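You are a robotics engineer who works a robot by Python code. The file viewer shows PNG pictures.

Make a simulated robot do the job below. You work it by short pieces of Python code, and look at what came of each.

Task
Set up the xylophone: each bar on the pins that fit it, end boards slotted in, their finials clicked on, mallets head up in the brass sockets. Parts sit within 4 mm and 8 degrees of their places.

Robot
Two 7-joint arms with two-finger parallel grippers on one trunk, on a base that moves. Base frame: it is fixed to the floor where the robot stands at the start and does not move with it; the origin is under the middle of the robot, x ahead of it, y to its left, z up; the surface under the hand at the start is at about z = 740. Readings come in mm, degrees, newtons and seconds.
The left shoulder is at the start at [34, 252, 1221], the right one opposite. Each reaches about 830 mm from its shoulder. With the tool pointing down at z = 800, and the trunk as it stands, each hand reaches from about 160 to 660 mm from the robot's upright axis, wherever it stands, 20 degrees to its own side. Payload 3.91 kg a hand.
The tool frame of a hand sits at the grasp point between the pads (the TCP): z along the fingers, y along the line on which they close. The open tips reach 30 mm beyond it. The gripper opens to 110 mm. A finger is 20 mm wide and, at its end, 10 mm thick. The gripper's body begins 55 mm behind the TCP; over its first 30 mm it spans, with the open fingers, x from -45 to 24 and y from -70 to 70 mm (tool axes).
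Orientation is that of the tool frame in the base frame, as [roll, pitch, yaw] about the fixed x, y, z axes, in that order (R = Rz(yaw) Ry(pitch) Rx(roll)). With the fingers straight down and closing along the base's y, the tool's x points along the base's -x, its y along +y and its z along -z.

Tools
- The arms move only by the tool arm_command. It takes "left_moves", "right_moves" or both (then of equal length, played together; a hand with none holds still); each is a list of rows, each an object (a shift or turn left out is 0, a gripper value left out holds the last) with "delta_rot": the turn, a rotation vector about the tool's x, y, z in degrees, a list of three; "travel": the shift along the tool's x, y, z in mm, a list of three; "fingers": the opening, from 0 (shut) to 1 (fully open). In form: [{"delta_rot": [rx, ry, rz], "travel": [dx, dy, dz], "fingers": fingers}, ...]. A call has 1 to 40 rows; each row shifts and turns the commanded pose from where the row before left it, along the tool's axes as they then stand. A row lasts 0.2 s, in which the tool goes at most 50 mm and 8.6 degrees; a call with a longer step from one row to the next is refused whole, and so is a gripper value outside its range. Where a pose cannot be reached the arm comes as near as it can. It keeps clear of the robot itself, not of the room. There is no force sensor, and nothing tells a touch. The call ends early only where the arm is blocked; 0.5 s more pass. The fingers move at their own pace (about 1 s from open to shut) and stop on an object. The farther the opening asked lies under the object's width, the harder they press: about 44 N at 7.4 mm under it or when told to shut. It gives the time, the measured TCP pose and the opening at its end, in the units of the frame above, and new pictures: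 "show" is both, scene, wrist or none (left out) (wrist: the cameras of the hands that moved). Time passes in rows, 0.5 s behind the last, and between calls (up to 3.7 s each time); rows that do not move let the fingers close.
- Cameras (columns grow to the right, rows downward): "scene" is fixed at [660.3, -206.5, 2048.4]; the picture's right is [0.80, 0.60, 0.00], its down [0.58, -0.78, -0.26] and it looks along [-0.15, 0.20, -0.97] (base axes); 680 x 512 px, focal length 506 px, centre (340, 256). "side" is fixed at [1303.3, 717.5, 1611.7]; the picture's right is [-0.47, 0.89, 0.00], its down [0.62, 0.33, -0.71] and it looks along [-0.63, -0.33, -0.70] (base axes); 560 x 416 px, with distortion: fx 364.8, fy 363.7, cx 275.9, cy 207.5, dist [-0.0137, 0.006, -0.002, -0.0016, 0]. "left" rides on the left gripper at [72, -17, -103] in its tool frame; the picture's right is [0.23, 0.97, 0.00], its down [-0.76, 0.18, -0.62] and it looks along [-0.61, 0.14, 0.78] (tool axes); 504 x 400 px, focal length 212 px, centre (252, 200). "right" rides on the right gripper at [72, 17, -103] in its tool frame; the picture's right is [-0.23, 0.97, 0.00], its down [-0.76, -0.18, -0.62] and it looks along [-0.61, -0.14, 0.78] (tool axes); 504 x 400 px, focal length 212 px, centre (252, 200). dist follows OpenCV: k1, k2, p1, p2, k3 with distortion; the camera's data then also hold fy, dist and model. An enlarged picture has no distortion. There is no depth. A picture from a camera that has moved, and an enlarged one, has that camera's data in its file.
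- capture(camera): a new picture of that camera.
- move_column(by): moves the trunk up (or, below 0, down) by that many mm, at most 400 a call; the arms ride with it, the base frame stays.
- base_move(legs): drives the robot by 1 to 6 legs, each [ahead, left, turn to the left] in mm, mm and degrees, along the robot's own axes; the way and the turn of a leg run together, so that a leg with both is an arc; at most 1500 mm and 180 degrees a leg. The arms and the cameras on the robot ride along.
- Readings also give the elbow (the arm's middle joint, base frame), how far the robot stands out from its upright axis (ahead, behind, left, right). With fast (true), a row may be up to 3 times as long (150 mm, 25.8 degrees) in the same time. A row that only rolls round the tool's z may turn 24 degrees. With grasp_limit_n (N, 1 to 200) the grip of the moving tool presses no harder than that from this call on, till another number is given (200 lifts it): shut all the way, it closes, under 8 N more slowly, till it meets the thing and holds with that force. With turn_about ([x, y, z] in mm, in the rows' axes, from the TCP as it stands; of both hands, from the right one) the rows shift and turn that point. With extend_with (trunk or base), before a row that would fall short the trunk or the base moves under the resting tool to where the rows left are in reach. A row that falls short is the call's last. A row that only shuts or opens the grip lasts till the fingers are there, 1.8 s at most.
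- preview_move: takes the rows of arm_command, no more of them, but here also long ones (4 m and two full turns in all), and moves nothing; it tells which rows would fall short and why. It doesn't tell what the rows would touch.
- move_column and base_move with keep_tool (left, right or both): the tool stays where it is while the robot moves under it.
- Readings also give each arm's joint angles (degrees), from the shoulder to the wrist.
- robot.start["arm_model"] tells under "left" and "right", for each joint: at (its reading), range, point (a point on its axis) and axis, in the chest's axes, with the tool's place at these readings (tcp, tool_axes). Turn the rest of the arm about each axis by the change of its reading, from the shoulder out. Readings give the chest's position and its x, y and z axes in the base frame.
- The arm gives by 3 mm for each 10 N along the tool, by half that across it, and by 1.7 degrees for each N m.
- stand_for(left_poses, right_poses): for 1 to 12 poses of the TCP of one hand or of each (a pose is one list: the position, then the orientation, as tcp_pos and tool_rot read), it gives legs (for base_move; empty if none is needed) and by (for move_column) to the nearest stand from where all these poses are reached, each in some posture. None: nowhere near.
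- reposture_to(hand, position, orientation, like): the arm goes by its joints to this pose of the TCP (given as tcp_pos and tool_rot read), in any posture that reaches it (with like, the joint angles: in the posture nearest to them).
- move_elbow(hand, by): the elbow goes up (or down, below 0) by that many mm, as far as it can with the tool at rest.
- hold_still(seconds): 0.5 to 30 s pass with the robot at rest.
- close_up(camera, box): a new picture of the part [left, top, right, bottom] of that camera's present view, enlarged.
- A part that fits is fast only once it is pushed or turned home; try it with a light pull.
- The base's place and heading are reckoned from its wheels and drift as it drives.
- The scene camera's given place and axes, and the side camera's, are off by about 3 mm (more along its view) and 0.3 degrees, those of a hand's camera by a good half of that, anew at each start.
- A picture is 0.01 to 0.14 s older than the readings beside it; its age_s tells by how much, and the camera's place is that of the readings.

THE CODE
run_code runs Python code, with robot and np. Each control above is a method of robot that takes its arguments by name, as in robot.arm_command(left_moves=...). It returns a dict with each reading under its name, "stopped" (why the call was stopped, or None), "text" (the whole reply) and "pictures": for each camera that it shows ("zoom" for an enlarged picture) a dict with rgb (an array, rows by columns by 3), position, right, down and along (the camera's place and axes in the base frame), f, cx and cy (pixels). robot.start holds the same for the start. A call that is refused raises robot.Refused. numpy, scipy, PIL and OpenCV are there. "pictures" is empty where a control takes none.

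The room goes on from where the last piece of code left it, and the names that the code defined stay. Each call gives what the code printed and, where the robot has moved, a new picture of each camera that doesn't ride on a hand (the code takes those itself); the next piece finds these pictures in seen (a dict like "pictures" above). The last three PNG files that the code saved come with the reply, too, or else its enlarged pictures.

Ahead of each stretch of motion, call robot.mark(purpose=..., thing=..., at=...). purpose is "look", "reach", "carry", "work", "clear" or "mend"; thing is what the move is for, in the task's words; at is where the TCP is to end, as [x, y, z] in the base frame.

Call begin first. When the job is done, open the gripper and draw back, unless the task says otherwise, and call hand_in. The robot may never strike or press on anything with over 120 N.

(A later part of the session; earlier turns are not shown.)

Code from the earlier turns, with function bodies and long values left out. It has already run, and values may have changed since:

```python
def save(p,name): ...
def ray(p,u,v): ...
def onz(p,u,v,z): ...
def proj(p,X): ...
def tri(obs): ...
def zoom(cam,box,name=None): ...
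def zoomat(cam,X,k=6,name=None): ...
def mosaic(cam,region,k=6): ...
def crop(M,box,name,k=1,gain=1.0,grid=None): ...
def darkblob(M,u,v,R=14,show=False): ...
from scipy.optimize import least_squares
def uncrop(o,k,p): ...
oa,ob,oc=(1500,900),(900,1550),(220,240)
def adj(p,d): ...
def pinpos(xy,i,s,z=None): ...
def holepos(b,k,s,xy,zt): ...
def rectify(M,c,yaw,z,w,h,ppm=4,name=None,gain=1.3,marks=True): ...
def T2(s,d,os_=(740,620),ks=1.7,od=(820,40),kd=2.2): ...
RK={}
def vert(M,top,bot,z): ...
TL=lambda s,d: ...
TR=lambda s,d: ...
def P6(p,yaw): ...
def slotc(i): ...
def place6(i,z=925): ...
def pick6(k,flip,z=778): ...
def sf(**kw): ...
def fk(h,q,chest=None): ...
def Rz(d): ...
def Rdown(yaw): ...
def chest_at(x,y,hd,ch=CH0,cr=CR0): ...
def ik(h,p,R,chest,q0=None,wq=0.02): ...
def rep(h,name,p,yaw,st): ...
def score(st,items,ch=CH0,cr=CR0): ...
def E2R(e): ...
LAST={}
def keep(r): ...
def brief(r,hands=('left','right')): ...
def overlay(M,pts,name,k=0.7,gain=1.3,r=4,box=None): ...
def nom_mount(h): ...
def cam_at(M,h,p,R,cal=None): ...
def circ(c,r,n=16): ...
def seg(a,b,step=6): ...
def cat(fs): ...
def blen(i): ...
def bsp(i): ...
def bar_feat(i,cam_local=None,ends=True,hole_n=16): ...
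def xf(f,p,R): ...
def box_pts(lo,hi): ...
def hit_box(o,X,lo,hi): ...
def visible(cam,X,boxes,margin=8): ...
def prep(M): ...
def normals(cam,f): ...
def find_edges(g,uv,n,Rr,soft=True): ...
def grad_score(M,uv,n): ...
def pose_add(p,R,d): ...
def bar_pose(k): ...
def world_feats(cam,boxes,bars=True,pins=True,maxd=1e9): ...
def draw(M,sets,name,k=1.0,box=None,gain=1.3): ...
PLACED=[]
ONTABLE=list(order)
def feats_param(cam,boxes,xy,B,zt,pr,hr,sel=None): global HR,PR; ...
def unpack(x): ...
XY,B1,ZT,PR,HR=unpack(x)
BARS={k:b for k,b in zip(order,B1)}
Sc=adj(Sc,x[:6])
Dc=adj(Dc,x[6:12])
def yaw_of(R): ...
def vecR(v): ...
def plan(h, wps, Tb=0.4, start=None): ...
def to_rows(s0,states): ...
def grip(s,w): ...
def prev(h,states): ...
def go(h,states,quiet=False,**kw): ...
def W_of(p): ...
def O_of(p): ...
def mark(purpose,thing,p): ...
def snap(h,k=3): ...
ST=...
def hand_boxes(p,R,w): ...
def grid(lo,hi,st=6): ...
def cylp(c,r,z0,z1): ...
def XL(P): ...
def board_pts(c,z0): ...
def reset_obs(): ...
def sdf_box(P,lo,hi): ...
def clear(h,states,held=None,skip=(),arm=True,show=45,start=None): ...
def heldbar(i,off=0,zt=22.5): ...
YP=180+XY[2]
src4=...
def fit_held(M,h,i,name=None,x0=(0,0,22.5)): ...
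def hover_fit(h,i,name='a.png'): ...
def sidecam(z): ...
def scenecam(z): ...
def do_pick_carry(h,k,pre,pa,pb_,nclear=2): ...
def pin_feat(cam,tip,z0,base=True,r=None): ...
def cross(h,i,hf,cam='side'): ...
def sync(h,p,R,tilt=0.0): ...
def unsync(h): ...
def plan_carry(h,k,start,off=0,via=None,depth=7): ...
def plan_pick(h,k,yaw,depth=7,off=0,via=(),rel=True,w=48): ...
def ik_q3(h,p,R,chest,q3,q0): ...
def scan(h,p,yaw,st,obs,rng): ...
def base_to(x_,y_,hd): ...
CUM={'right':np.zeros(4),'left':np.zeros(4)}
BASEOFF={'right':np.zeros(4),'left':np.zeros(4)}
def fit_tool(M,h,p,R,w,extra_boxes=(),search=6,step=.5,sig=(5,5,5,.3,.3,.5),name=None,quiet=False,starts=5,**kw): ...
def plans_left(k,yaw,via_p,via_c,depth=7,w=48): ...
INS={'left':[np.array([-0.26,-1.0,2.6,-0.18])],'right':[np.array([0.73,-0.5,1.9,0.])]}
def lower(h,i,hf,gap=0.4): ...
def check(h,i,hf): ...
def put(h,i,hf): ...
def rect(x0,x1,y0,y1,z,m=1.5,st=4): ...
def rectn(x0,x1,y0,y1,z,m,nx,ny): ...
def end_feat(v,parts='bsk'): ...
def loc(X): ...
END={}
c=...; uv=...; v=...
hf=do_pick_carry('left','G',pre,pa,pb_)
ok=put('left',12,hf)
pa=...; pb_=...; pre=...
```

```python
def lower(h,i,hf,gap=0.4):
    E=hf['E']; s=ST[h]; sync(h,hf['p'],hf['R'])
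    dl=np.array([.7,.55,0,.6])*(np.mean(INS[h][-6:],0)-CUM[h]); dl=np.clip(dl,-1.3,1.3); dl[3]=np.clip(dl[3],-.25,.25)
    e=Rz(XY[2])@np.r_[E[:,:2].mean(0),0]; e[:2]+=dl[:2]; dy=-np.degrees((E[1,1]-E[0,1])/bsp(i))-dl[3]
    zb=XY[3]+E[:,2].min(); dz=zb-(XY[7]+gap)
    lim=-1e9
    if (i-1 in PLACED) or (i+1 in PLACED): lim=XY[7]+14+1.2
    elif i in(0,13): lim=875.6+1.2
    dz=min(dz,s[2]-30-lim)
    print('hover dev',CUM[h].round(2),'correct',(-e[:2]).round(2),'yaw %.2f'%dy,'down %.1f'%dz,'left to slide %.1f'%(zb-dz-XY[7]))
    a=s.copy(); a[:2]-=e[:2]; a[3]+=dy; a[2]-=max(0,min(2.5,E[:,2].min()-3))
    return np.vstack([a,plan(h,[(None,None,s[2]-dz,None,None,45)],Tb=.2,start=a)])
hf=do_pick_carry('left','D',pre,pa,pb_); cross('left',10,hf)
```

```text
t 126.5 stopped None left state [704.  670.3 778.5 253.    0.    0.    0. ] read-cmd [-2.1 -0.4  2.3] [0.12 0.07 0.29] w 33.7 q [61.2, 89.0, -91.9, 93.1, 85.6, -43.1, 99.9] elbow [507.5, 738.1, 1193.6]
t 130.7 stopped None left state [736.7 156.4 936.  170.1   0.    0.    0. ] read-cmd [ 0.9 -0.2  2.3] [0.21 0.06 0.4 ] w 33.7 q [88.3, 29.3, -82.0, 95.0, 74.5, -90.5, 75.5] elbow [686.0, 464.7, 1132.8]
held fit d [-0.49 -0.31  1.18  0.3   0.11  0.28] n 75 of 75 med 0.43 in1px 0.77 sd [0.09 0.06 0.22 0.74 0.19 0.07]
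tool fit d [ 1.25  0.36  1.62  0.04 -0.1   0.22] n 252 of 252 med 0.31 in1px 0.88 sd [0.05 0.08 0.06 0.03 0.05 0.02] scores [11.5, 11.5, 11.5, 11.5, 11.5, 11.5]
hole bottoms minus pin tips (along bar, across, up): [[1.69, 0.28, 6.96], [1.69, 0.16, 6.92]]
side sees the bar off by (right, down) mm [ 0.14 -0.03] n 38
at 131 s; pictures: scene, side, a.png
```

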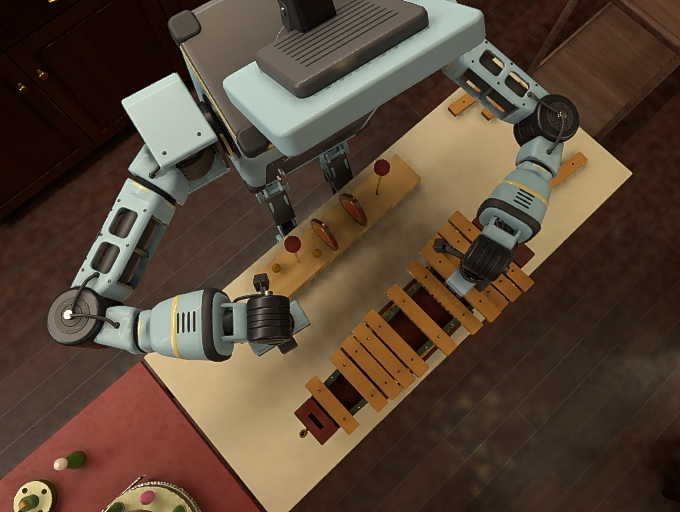

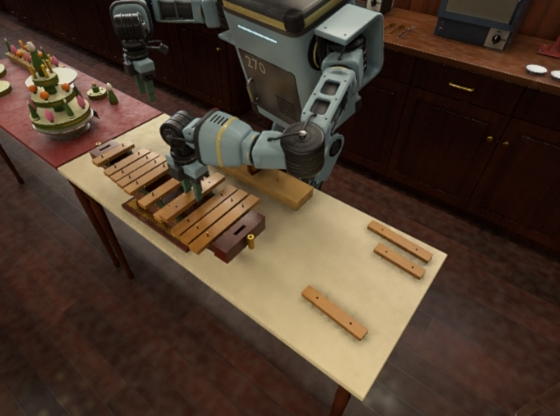

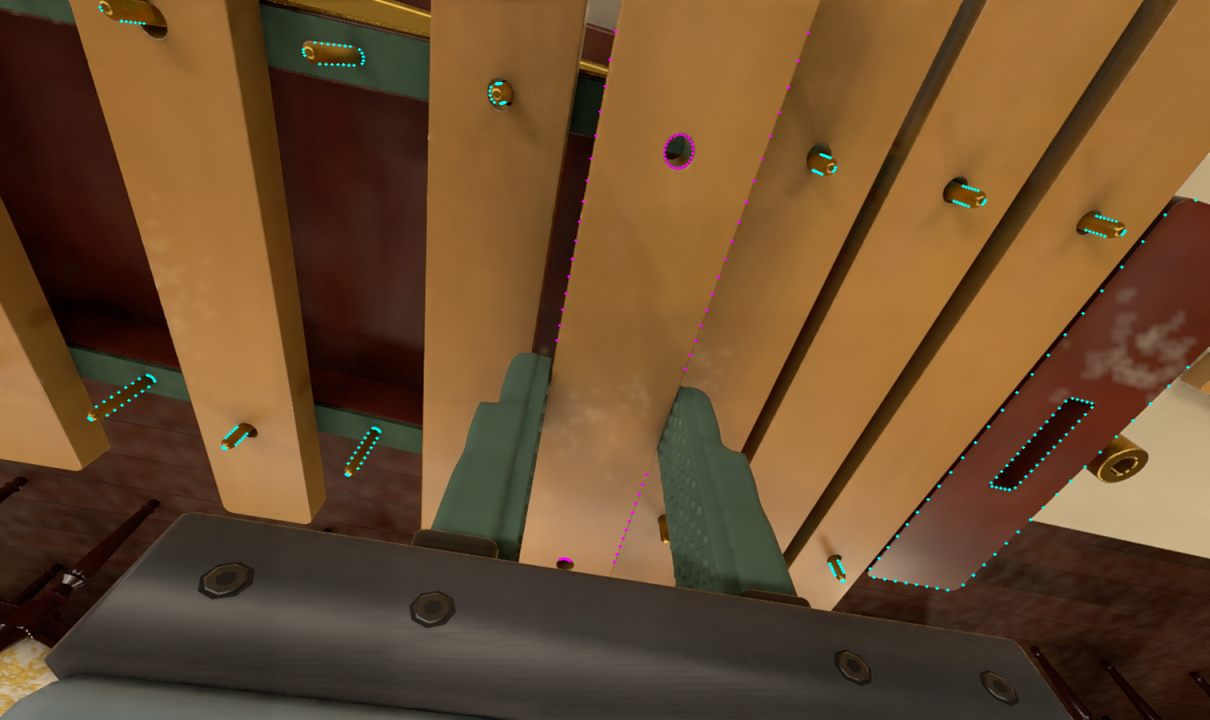

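```python
ok=put('left',10,hf)
if ok:
    BASEOFF['left']=np.array([0.0,-0.6,0.4,-0.1]); unsync('left'); b=BARS['E']
    pre,pa,pb_=plans_left('E',180+b[2],[(b[0]-10,b[1]-130,945,180+b[2]-14)],[(b[0]-10,b[1]-70,955,180+b[2]-10)])
```

```text
hover dev [ 1.25 -0.24  1.42  0.12] correct [-1.11 -0.01] yaw 0.16 down 26.1 left to slide 7.5
held fit d [ 0.01  0.13 -0.2   0.13  0.26  0.14] n 77 of 77 med 0.19 in1px 0.81 sd [0.09 0.05 0.17 0.4  0.15 0.06]
slip [ 0.01  0.13 -0.2 ] [-0.17  0.16 -0.14] tool dev [-0.89 -0.24  1.2  -0.1 ] holes-tips [[-0.32, -0.35, -3.89], [-0.32, -0.04, -4.36]] q 0.86
t 132.5 stopped None left state [737.  156.9 911.  170.5   0.    0.    0. ] read-cmd [-1.2 -1.8  1.1] [0.12 0.08 0.02] w 33.7 q [85.9, 28.9, -82.9, 93.6, 72.2, -88.2, 75.0] elbow [683.8, 462.0, 1117.9]
held fit d [ 0.27  0.14 -0.38 -0.01  0.32  0.11] n 76 of 77 med 0.17 in1px 0.88 sd [0.08 0.05 0.16 0.29 0.14 0.05]
slip [ 0.27  0.14 -0.38] [-0.31  0.21 -0.17] tool dev [-0.83 -0.41  0.65 -0.12] holes-tips [[-0.33, -0.38, -18.32], [-0.33, -0.05, -18.87]] q 0.84
clear(21 rows): set9/tip -0@0; set11/tip -0@0; set10/tip 5@0; set11/fin 25@0; set9/fin 25@0; set10/fin 25@0; set12/tip 31@0; set12/fin 34@0; set13/tip 35@5.5
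clear(22 rows): pins/hel 6@22; set7/hel 20@22; set5/hel 20@22; set5/tip 26@22; set7/tip 26@22; body/hel 33@22
every row is in reach
every row is in reach
at 133 s; pictures: scene, side, a.png, b.png
```

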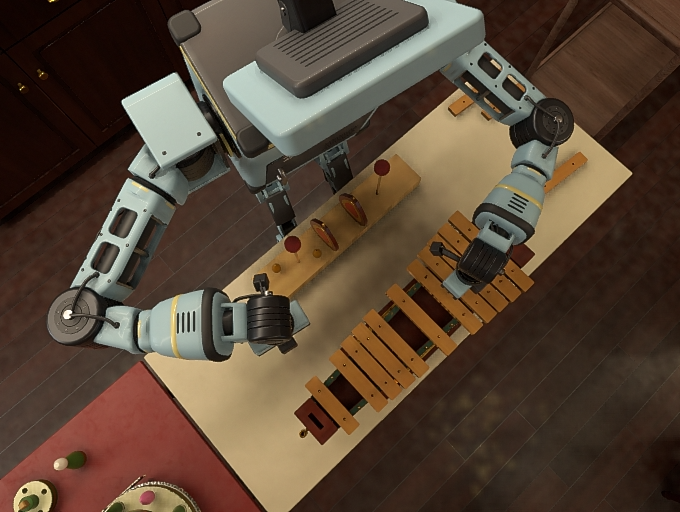

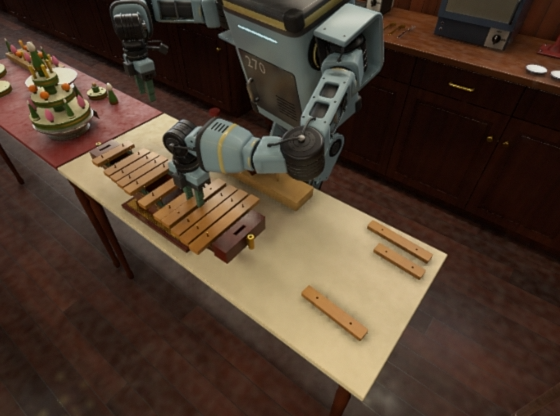

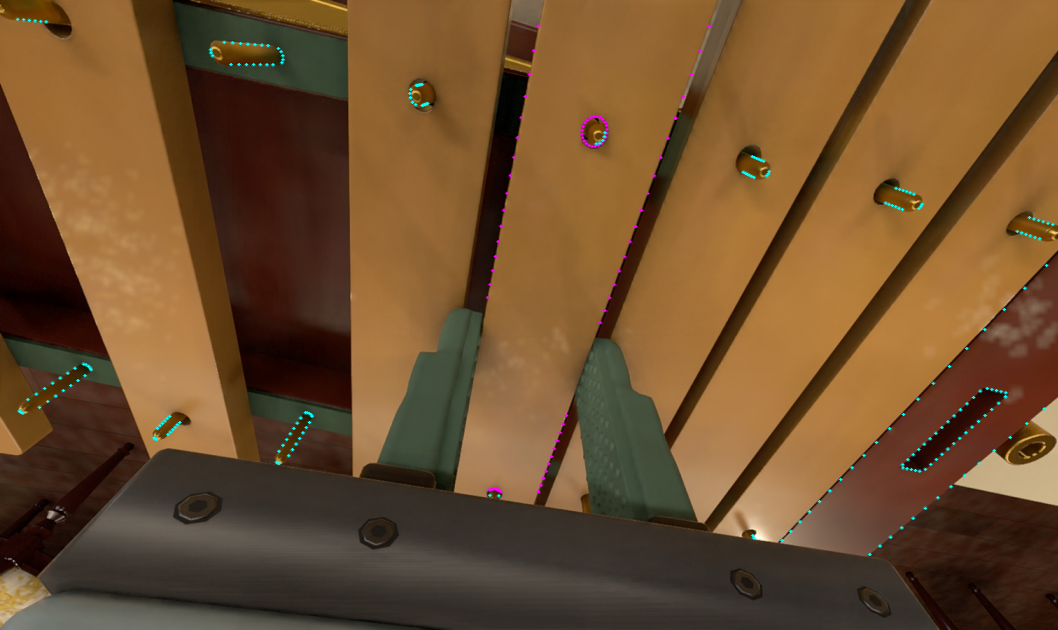

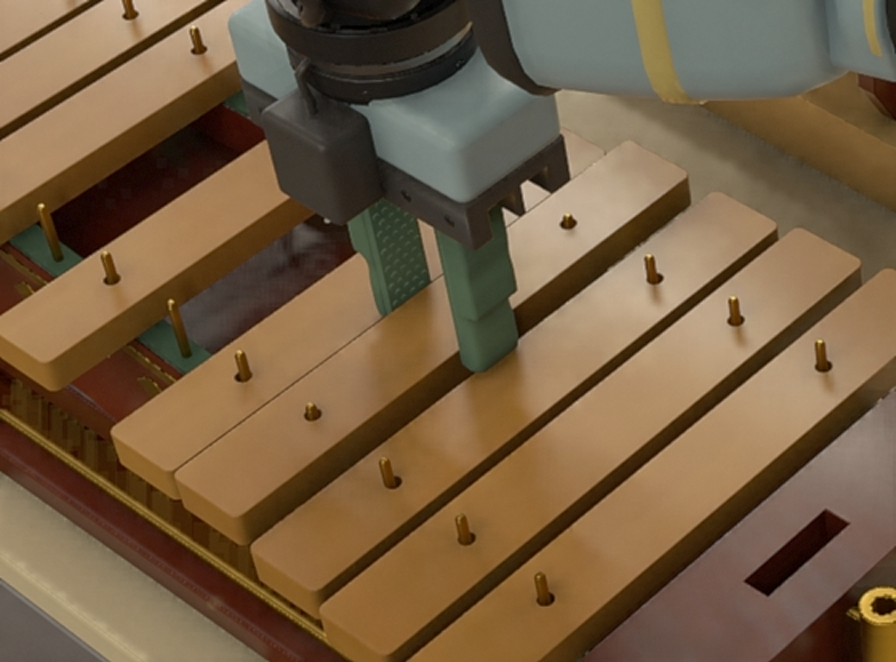

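```python
hf=do_pick_carry('left','E',pre,pa,pb_); cross('left',6,hf)
```

```text
t 138.3 stopped None left state [803.8 624.6 778.5 254.5   0.    0.    0. ] read-cmd [-3.7 -0.5 -1.2] [ 0.07 -0.12  0.38] w 33.7 q [63.7, 74.1, -82.1, 76.0, 86.5, -55.1, 97.7] elbow [560.3, 696.8, 1142.0]
t 143.0 stopped None left state [709.2  -1.2 936.  170.1   0.    0.    0. ] read-cmd [ 0.2 -0.8  0.9] [-0.2   0.03  0.5 ] w 33.7 q [90.4, 2.0, -83.2, 67.9, 73.2, -89.4, 76.2] elbow [659.2, 304.0, 1134.2]
held fit d [-0.74 -0.18 -0.92  1.04  0.14 -0.05] n 93 of 93 med 0.40 in1px 0.75 sd [0.18 0.05 0.34 1.48 0.25 0.06]
tool fit d [-0.4  -0.09  1.19 -0.3  -0.15  0.33] n 217 of 217 med 0.39 in1px 0.88 sd [0.07 0.08 0.07 0.04 0.07 0.01] scores [11.2, 11.2, 11.2, 11.2, 10.9, 10.7]
hole bottoms minus pin tips (along bar, across, up): [[0.45, -1.11, 8.56], [0.45, -0.4, 8.68]]
side sees the bar off by (right, down) mm [ 0.28 -0.16] n 51
at 143 s; pictures: scene, side, a.png
```

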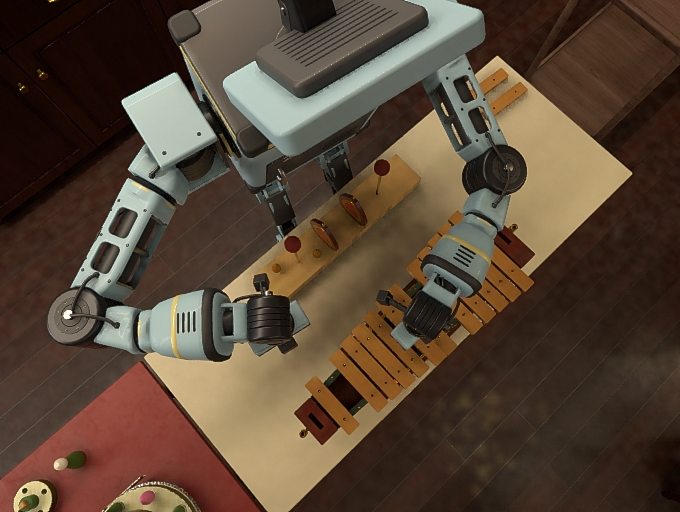

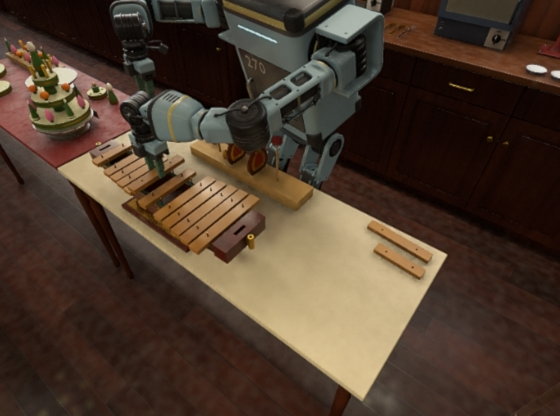

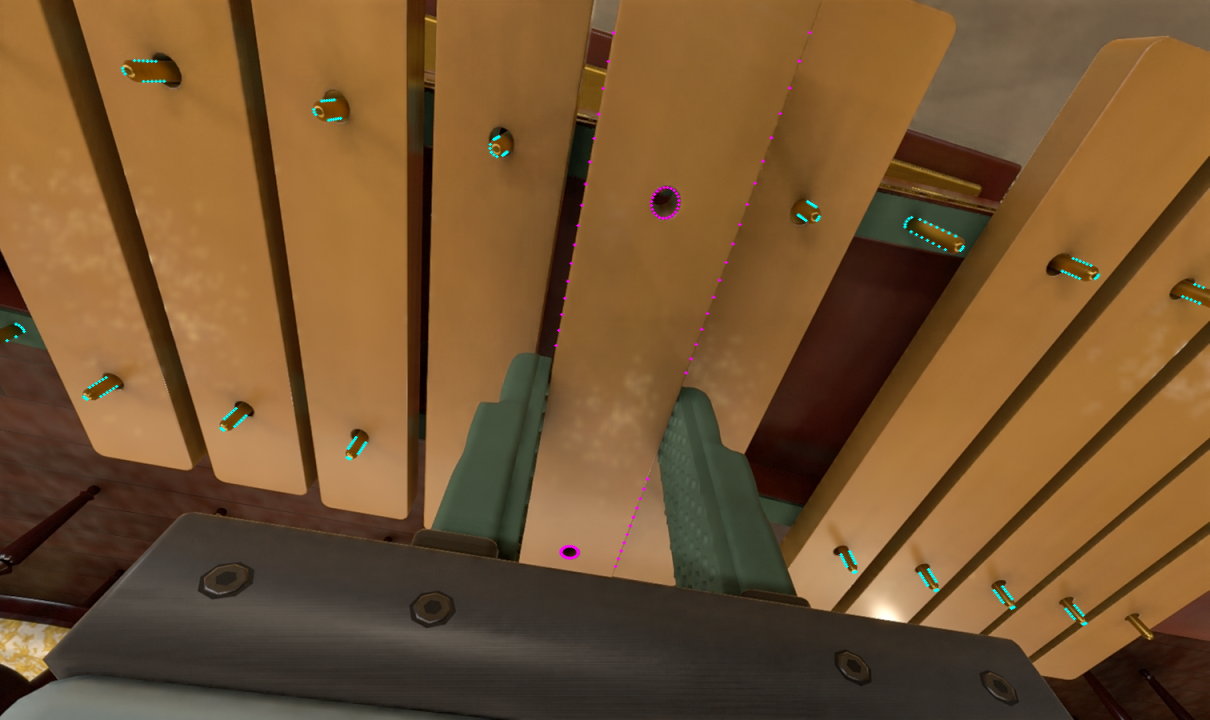

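```python
exec(src4.replace('[21,70,-55]','[23.3,70,-55]').replace('[5,1,3,.3,1,1]','[5,1,3,.02,1,1]'))
hf=hover_fit('left',6)
ok=put('left',6,hf)
if ok:
    unsync('left'); b=BARS['A']
    pre,pa,pb_=plans_left('A',180+b[2],[(700,420,945,180+b[2]-25),(b[0]+55,b[1]-30,880,180+b[2])],[(b[0]+60,b[1]-35,880,180+b[2]-3),(690,500,960,180+b[2]-28)])
```

```text
held fit d [-0.8  -0.19 -0.75  0.    0.04 -0.03] n 92 of 93 med 0.49 in1px 0.73 sd [0.13 0.06 0.17 0.02 0.15 0.06]
tool fit d [-0.38 -0.09  1.17 -0.29 -0.14  0.33] n 217 of 217 med 0.37 in1px 0.87 sd [0.07 0.08 0.07 0.04 0.07 0.01] scores [11.2, 11.2, 11.1, 11.1, 10.9, 10.9]
hole bottoms minus pin tips (along bar, across, up): [[0.55, -0.84, 8.28], [0.55, -0.16, 8.56]]
hover dev [-0.38 -0.69  1.57  0.23] correct [-1.01  0.3 ] yaw -0.20 down 25.6 left to slide 9.3
held fit d [-0.  0. -0. -0.  0.  0.] n 93 of 93 med 0.53 in1px 0.83 sd [0.1  0.06 0.18 0.02 0.15 0.06]
slip [-0.  0. -0.] [-0.   -0.04  0.03] tool dev [ 0.07  0.69 -1.56 -0.3 ] holes-tips [[-0.48, 0.48, -7.45], [-0.48, 0.17, -6.95]] q 0.85
t 144.9 stopped None left state [708.   -1.2 911.5 170.2   0.    0.    0. ] read-cmd [1.1 0.7 0.4] [-0.2   0.03 -0.03] w 33.7 q [88.2, 1.6, -84.1, 66.2, 71.6, -87.4, 74.8] elbow [655.8, 308.9, 1124.9]
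held fit d [ 0.23  0.03 -0.43 -0.    0.15 -0.07] n 93 of 93 med 0.40 in1px 0.73 sd [0.13 0.05 0.16 0.02 0.14 0.05]
slip [ 0.23  0.03 -0.43] [-0.    0.11 -0.04] tool dev [ 1.35  1.14  0.38 -0.26] holes-tips [[0.62, 0.87, -16.42], [0.62, 0.76, -16.35]] q 0.77
clear(27 rows): set5/tip 0@0; set7/tip 0@0; set6/tip 5@0; barB/tip 18@24; barB/fin 21@25; pins/tip 22@7.5; set5/fin 25@0; set7/fin 25@0; set6/fin 26@0; set4/tip 31@0; set4/fin 35@0; set11/tip 35@7.5; set13/tip 35@9; set12/tip 35@9; set10/tip 35@6.5; set9/tip 35@5
clear(23 rows): pins/hel 6@23; set9/hel 20@23; set7/hel 20@23; barB/tip 25@0; barB/fin 25@0; set7/tip 26@23; set9/tip 26@23; barB/hel 33@1.5; body/hel 33@23
every row is in reach
every row is in reach
at 145 s; pictures: scene, side, a.png, b.png
```

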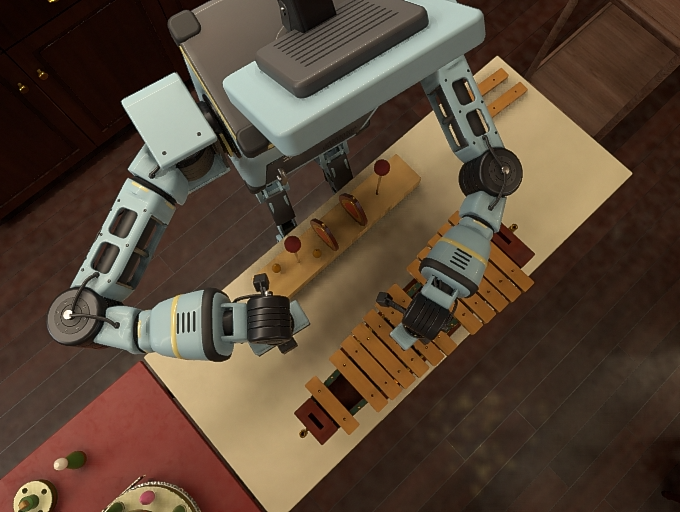

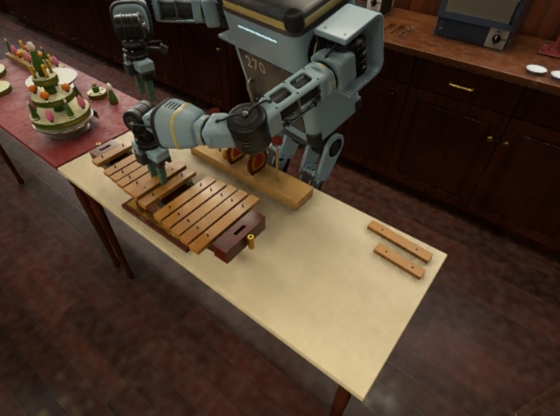

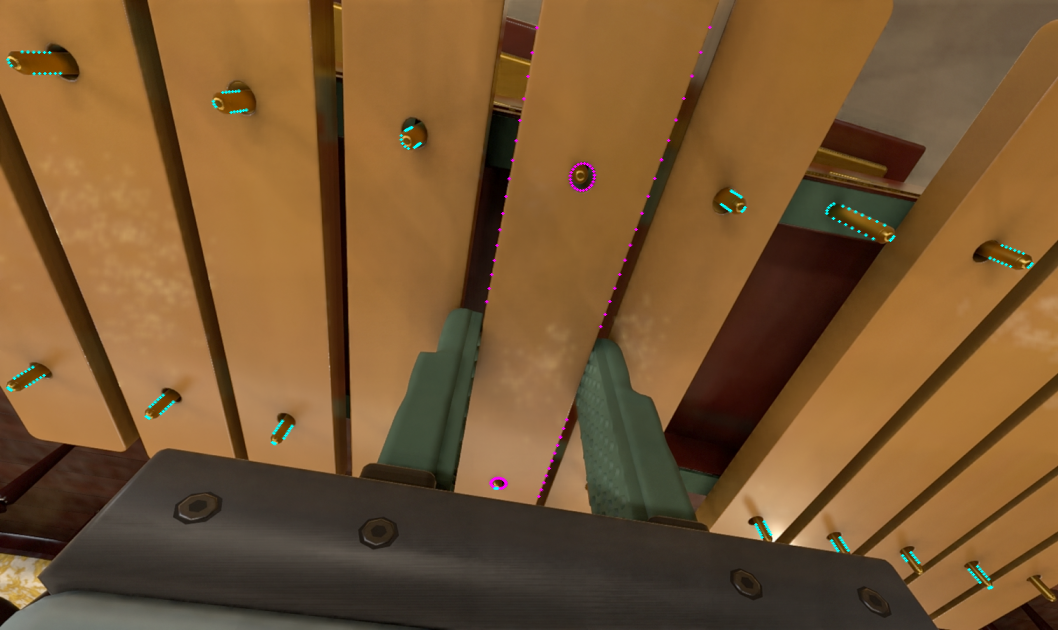

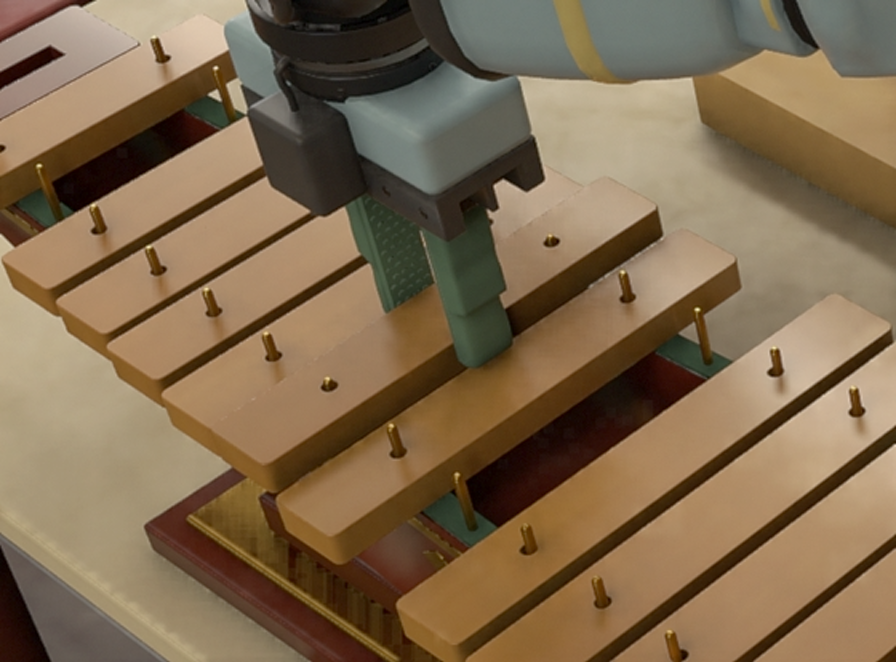

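```python
hf=do_pick_carry('left','A',pre,pa,pb_); cross('left',8,hf)
```

```text
t 152.0 stopped None left state [482.3 714.7 778.5 255.1   0.    0.    0. ] read-cmd [-2.2 -1.   0.1] [-0.05  0.22  0.29] w 33.6 q [69.2, 109.7, -127.3, 114.8, 55.0, -21.0, 120.4] elbow [400.3, 765.8, 1259.6]
t 156.9 stopped None left state [722.9  77.6 936.  170.1   0.    0.    0. ] read-cmd [ 0.3 -1.8  0.9] [-0.23 -0.16  0.4 ] w 33.5 q [86.7, 15.5, -79.0, 83.7, 70.7, -93.1, 76.8] elbow [676.7, 383.2, 1117.2]
held fit d [-0.46 -0.24  0.28  0.    0.04  0.13] n 89 of 89 med 0.47 in1px 0.78 sd [0.09 0.06 0.17 0.02 0.14 0.06]
tool fit d [ 0.07 -1.83  1.22 -0.25 -0.22  0.16] n 210 of 210 med 0.38 in1px 0.86 sd [0.06 0.07 0.07 0.03 0.07 0.01] scores [11.5, 11.4, 11.4, 11.4, 11.3, 11.1]
hole bottoms minus pin tips (along bar, across, up): [[1.0, -2.19, 7.22], [1.0, -2.13, 7.68]]
side sees the bar off by (right, down) mm [ 0.08 -0.25] n 44
at 157 s; pictures: scene, side, a.png
```

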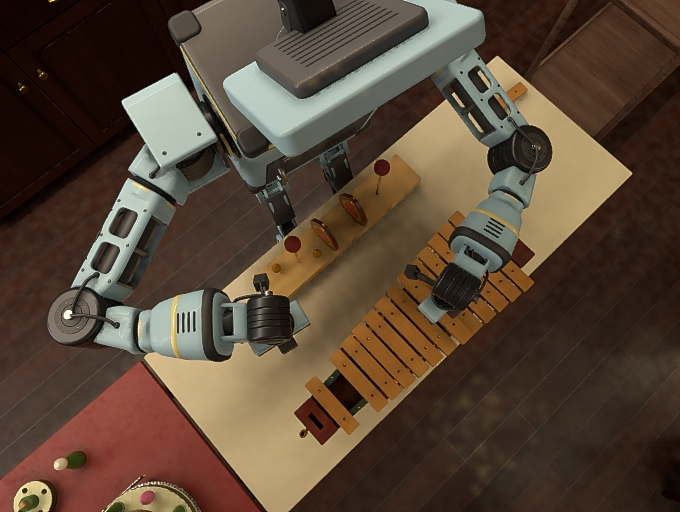

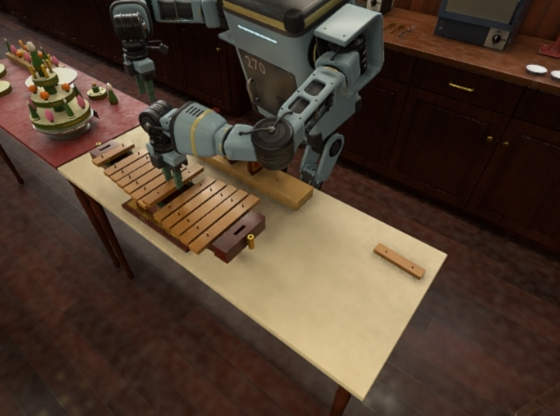

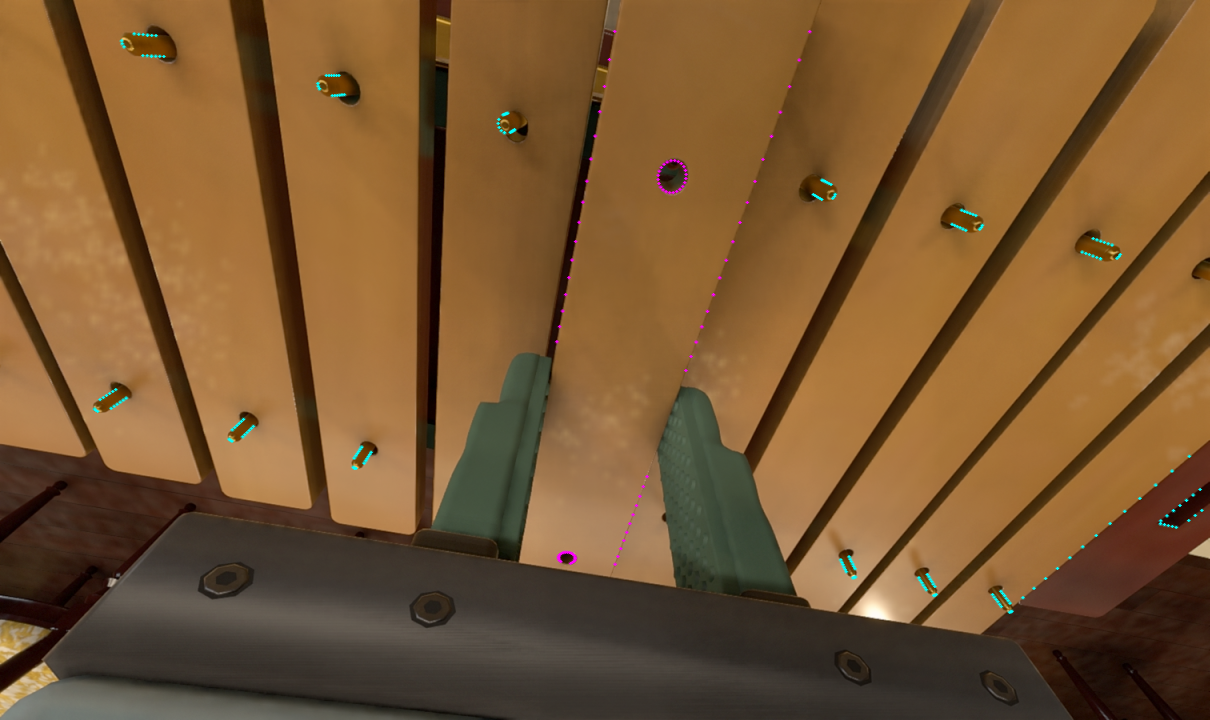

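```python
ok=put('left',8,hf); unsync('left')
slotL,slotR=XL([0,310.1,876]),XL([0,-310.1,876]); sockL,sockR=XL([0,349.1,876]),XL([0,-349.1,876])
def wd(h,p,st):
    cp,cR=chest_at(*st); return np.linalg.norm(np.array(p)+[0,0,190]-(cp+cR@[20,252 if h=='left' else -252,0]))
groups={'B':[('left',[*slotc(1)[:2],912])],
'boards':[('left',[*RK['pegL'][:2],885]),('left',[*RK['pegL'][:2],915]),('left',[*slotL[:2],985]),('right',[*RK['pegR'][:2],885]),('right',[*RK['pegR'][:2],915]),('right',[*slotR[:2],985])],
'fin':[('left',[*RK['fin2'][:2],815]),('left',[*RK['fin2'][:2],850]),('left',[*slotL[:2],1025]),('right',[*RK['fin1'][:2],815]),('right',[*RK['fin1'][:2],850]),('right',[*slotR[:2],1025])],
'mal':[('left',[*RK['malL_top'][:2],965]),('left',[*RK['malL_top'][:2],1010]),('left',[*sockL[:2],1100]),('right',[*RK['malR_top'][:2],965]),('right',[*RK['malR_top'][:2],1010]),('right',[*sockR[:2],1100])]}
for names in (['B','boards','fin','mal'],['boards','fin','mal'],['B','boards','fin'],['boards','fin'],['mal']):
    out=[]
    for hd in range(-40,21,4):
        for x_ in range(40,260,10):
            for y_ in range(-150,260,10):
                st=(x_,y_,hd); room=min((np.array([217,-434.5])-(np.array(st[:2])+Rz(hd)[:2,:2]@[10,sg*155]))@np.array([.9827,-.185]) for sg in(1,-1))
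                if room<55: continue
                d=[wd(h,p,st) for n in names for h,p in groups[n]]; out.append((min(min(d)-265,638-max(d)),st,np.round(d)))
    out.sort(key=lambda a:-a[0]); print(names)
    for o in out[:3]: print('  %.0f'%o[0],o[1],o[2])
```

```text
hover dev [ 0.07 -2.43  1.62  0.06] correct [-0.84  1.  ] yaw 0.02 down 25.7 left to slide 8.2
held fit d [ 0.12  0.   -0.14  0.    0.1   0.14] n 87 of 87 med 0.46 in1px 0.82 sd [0.09 0.06 0.16 0.02 0.14 0.06]
slip [ 0.12  0.   -0.14] [0.   0.06 0.  ] tool dev [-0.47  1.72 -0.57  0.05] holes-tips [[-0.92, 0.21, -6.27], [-0.92, 0.4, -6.05]] q 0.81
t 158.7 stopped None left state [722.6  76.6 911.5 170.3   0.    0.    0. ] read-cmd [1.1 2.4 1.1] [-0.    0.    0.22] w 33.5 q [84.6, 15.5, -79.9, 82.4, 68.9, -91.0, 76.0] elbow [674.7, 386.6, 1105.1]
held fit d [ 0.1   0.06 -0.28  0.    0.26  0.04] n 86 of 87 med 0.31 in1px 0.79 sd [0.12 0.05 0.16 0.02 0.15 0.05]
slip [ 0.1   0.06 -0.28] [-0.    0.22 -0.09] tool dev [0.2  2.12 0.08 0.02] holes-tips [[-0.04, 0.53, -17.57], [-0.04, 0.85, -18.14]] q 0.76
['B', 'boards', 'fin', 'mal']
  5 (90, -70, -12) [631. 284. 270. 612. 542. 534. 591. 346. 325. 610. 443. 427. 589. 285. 278. 631. 448. 444. 585.]
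  4 (160, -90, 4) [627. 284. 269. 612. 483. 475. 453. 343. 322. 611. 381. 363. 450. 286. 279. 632. 377. 372. 446.]
  4 (140, -80, 0) [634. 285. 271. 612. 493. 485. 489. 348. 327. 611. 392. 373. 487. 286. 279. 631. 390. 385. 483.]
['boards', 'fin', 'mal']
  30 (100, 150, -8) [361. 350. 603. 383. 373. 591. 483. 469. 601. 336. 314. 589. 304. 298. 608. 308. 301. 600.]
  29 (100, 160, -8) [367. 357. 604. 378. 368. 594. 491. 476. 602. 334. 313. 592. 309. 302. 609. 305. 298. 604.]
  29 (100, 140, -8) [355. 344. 602. 388. 378. 588. 476. 461. 600. 337. 316. 586. 300. 294. 608. 311. 304. 596.]
['B', 'boards', 'fin']
  13 (100, -100, -8) [622. 292. 278. 625. 549. 542. 566. 342. 321. 623. 446. 430. 564.]
  11 (120, -110, -4) [617. 290. 276. 624. 537. 530. 530. 338. 317. 622. 432. 415. 528.]
  11 (140, -130, 0) [606. 291. 277. 627. 535. 528. 496. 331. 310. 625. 428. 412. 494.]
['boards', 'fin']
  49 (110, 100, -8) [327. 314. 589. 402. 392. 568. 442. 426. 587. 339. 318. 566.]
  49 (120, 140, -12) [327. 315. 564. 386. 376. 586. 454. 439. 563. 335. 314. 584.]
  49 (110, 110, -8) [332. 320. 589. 396. 386. 570. 449. 433. 588. 336. 315. 568.]
['mal']
  30 (100, 150, -8) [304. 298. 608. 308. 301. 600.]
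  29 (100, 160, -8) [309. 302. 609. 305. 298. 604.]
  29 (100, 140, -8) [300. 294. 608. 311. 304. 596.]
at 159 s; pictures: scene, side, a.png, b.png
```

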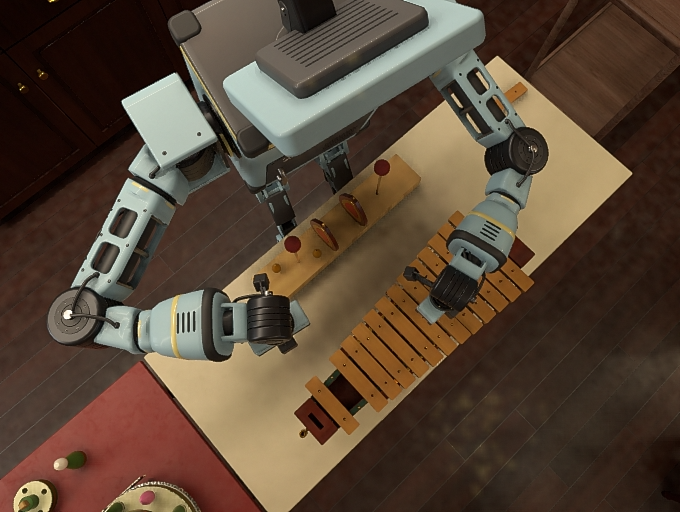

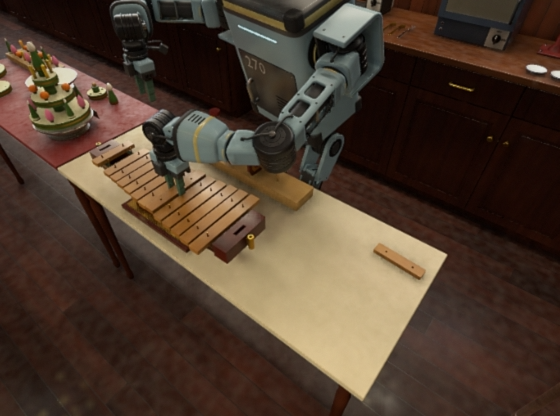

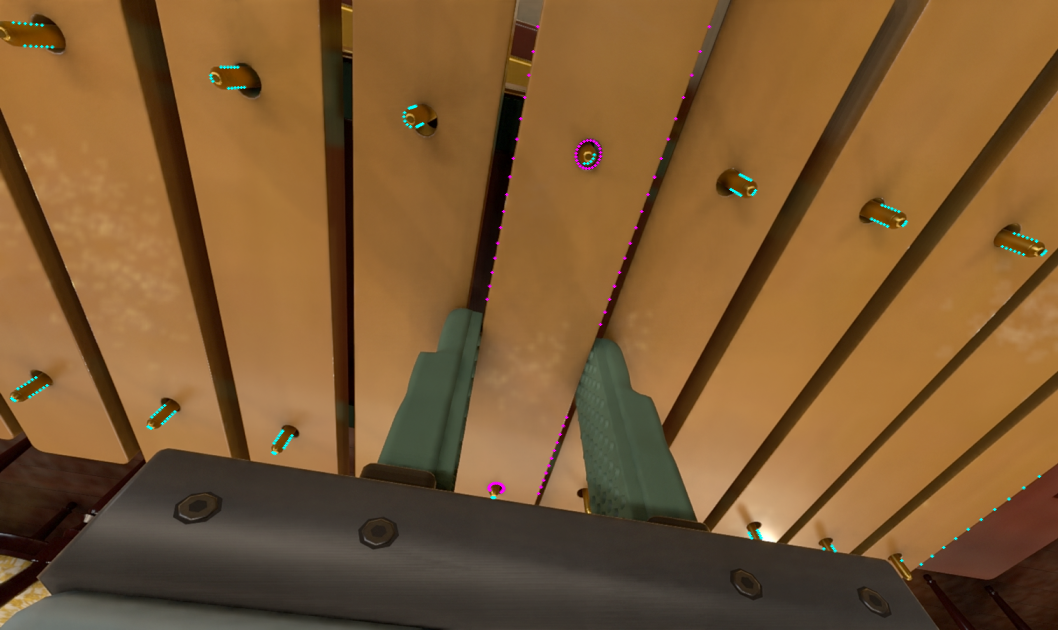

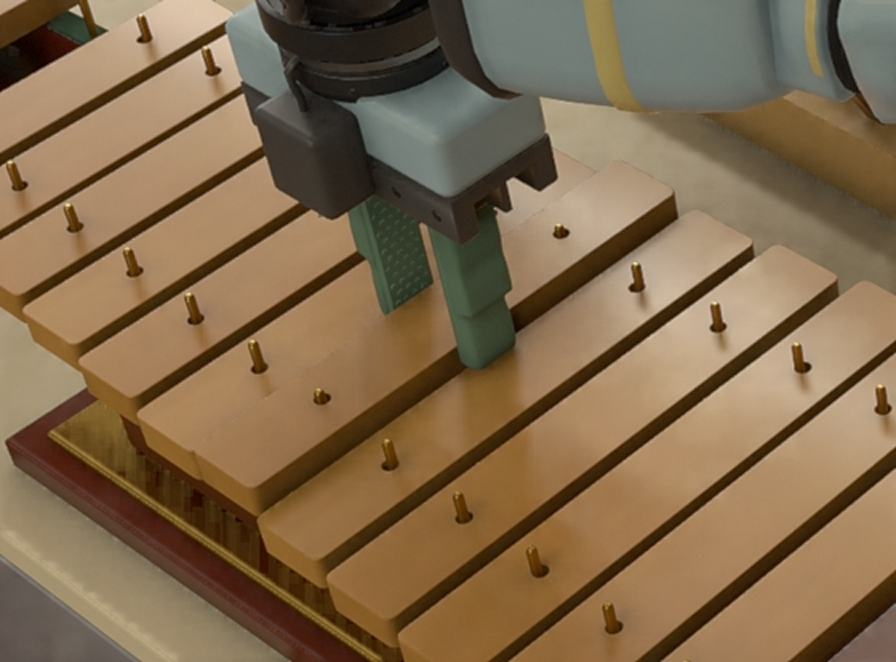

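```python
ch=(W_of(LAST['chest position']),np.array(LAST['chest axes']).T); hd0=np.degrees(np.arctan2(ch[1][1,1],ch[1][0,1]))-90; b0_=W_of([*LAST['robot x, y, heading'][:2],0]); print('stand',b0_,hd0)
st3=(200,50,-24)
score(st3,[('left',1,[*slotc(1)[:2],912],170),('left',1,[*slotc(1)[:2],980],170)])
rel=Rz(-st3[2])@(np.r_[slotc(1)[:2],985]-[st3[0],st3[1],0]); rel[1]+=25; rel[0]-=15; pc=Rz(hd0)@rel+[b0_[0],b0_[1],0]; yc=YP-st3[2]+hd0; print(pc,yc)
b=BARS['B']
pre,pa=plan_pick('left','B',180+b[2],via=[(700,450,945,180+b[2]-25),(b[0]+40,b[1]-35,880,180+b[2])])
clear('left',pa,skip=['barB'],start=pre[-1],show=30)
pb_=plan('left',[(None,None,pa[-1][2]+35,None,None,120),(b[0]+45,b[1]-40,880,180+b[2]-3),(690,500,970,180+b[2]-28),(pc[0],pc[1],985,yc)],start=pa[-1])
clear('left',pb_,heldbar(1),skip=['barB'],start=pa[-1],show=80)
r=robot.preview_move(left_moves=to_rows(ST['left'],np.vstack([pre,pa[1:-2:2],pa[-1:],pb_[1::2],pb_[-1:]]))); print(r['text'])
```

```text
stand [240.2 208.6   2.2] -20.52989225735432
(200, 50, -24) 1:588/22 1:578/23
[723.85  18.28 985.  ] 173.56642713002697
clear(25 rows): set7/tip -0@0; set9/tip -0@0; set8/tip 4@0; pins/tip 22@6.5; set7/fin 25@0; set9/fin 25@0; set8/fin 25@0
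clear(22 rows): pins/hel 46@14; pins/tip 54@15; set13/hel 57@13; set12/hel 59@14; set11/hel 60@15; body/hel 62@12.5; set10/hel 62@16; set9/hel 63@17; set8/hel 65@18.5; set13/tip 65@14; set7/hel 66@19.5; set12/tip 67@15; set6/hel 68@20.5; set11/tip 68@15.5; body/tip 68@12.5; set10/tip 69@16.5; set9/tip 70@17.5; set8/tip 71@18.5; set5/hel 72@22; set7/tip 73@19.5; set6/tip 74@20.5; set5/tip 77@22; pins/fin 79@15
every row is in reach
at 159 s; pictures: scene, side
```

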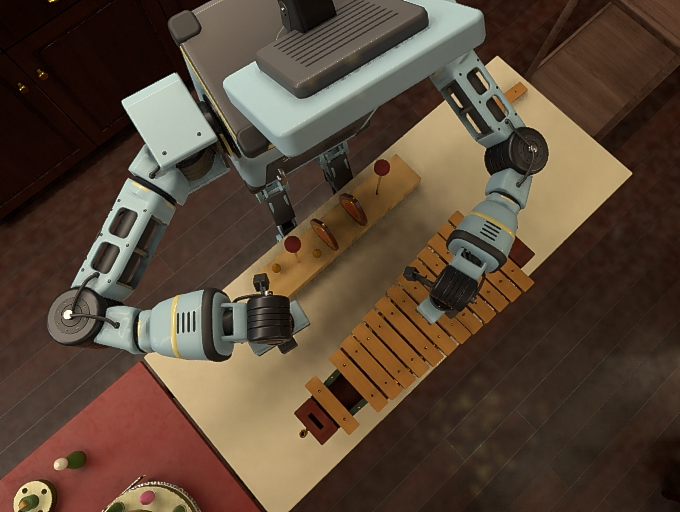

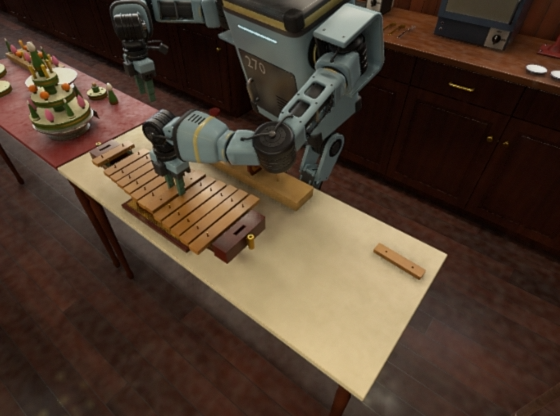

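```python
mark('clear','bar',pa[2]); go('left',pre,quiet=True)
mark('reach','bar',pa[-1]); r=go('left',pa,grasp_limit_n=25); assert 31<r['left_grip_width']<35.5
ONTABLE.remove('B'); mark('carry','bar',np.r_[slotc(1)[:2],910]); go('left',pb_)
M=mosaic('left',[160,0,380,250],k=3); pb,Rb,uvb=fit_held(M,'left',1); assert pb[2]<26
r=base_to(*st3)
M=snap('left'); s=ST['left']; pb,Rb,uvb=fit_held(M,'left',1)
pl,Rl_,_=fit_tool(M,'left',s[:3],vecR(s),34,extra_boxes=[(pb,Rb,[-80,-18.5,-15],[80,18.5,1])],search=10,step=.6,name='a.png',sig=(9,9,3,.3,.3,1))
M=mosaic('right',[0,0,504,260],k=3); s=ST['right']
pr,Rr_,_=fit_tool(M,'right',s[:3],vecR(s),60,search=10,step=.75,name='b.png',sig=(9,9,3,.3,.3,1))
```

```text
t 165.6 stopped None left state [558.5 734.6 778.5 255.7   0.    0.    0. ] read-cmd [-2.7 -2.9 -1. ] [-0.02 -0.1   0.12] w 33.3 q [56.5, 103.0, -108.9, 104.8, 79.6, -22.4, 103.0] elbow [442.4, 761.1, 1253.5]
t 170.5 stopped None left state [723.8  18.3 985.  173.6   0.    0.    0. ] read-cmd [-0.  -1.7  0.3] [ 0.1  -0.01  0.23] w 33.3 q [91.4, 4.8, -75.8, 71.5, 71.8, -97.3, 78.0] elbow [670.6, 322.8, 1142.4]
held fit d [-2.42 -0.14 -0.3   0.    0.26 -0.02] n 93 of 93 med 0.30 in1px 0.84 sd [0.05 0.05 0.13 0.02 0.16 0.05]
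leg [22.6, -162.1, -3.7]
t: 172.9
left_tcp_pos: [675.2, -168.4, 983.7]
left_tool_rot: [179.9, 0.0, 170.8]
left_grip_width: 33.3
left_joint angles: [91.3, 4.9, -75.7, 71.6, 71.8, -97.3, 78.1]
left_elbow: [632.8, 137.0, 1143.1]
right_tcp_pos: [446.6, -358.3, 1048.6]
right_tool_rot: [179.9, 0.2, 156.2]
right_grip_width: 59.1
right_joint angles: [98.1, 61.9, -77.5, 124.2, -90.2, 96.4, -118.0]
right_elbow: [188.2, -523.9, 1200.6]
trunk travel left (down, up): [-476.0, 39.0]
robot x, y, heading: [205.6, 46.5, -23.5]
stands out: [569.0, 280.0, 323.0, 601.0]
chest position: [216.8, 43.6, 1227.4]
chest axes: [[0.8795, -0.3867, -0.2775], [0.4026, 0.9154, 0.0003], [0.2539, -0.112, 0.9607]]
held fit d [-2.45 -0.14 -0.25  0.    0.21  0.01] n 93 of 93 med 0.26 in1px 0.78 sd [0.05 0.05 0.13 0.02 0.17 0.06]
tool fit d [ 0.09  2.94 -0.95  0.07 -0.13 -0.45] n 328 of 328 med 0.22 in1px 0.93 sd [0.15 0.11 0.07 0.04 0.08 0.01] scores [11.5, 11.5, 11.5, 11.4, 11.4, 6.9]
tool fit d [-1.2   3.53 -0.13 -0.03 -0.06 -0.1 ] n 168 of 182 med 0.27 in1px 0.95 sd [0.46 0.49 0.65 0.11 0.12 0.07] scores [10.6, 10.6, 10.6, 10.6, 10.6, 10.6]
at 173 s; pictures: scene, side, a.png, b.png
```

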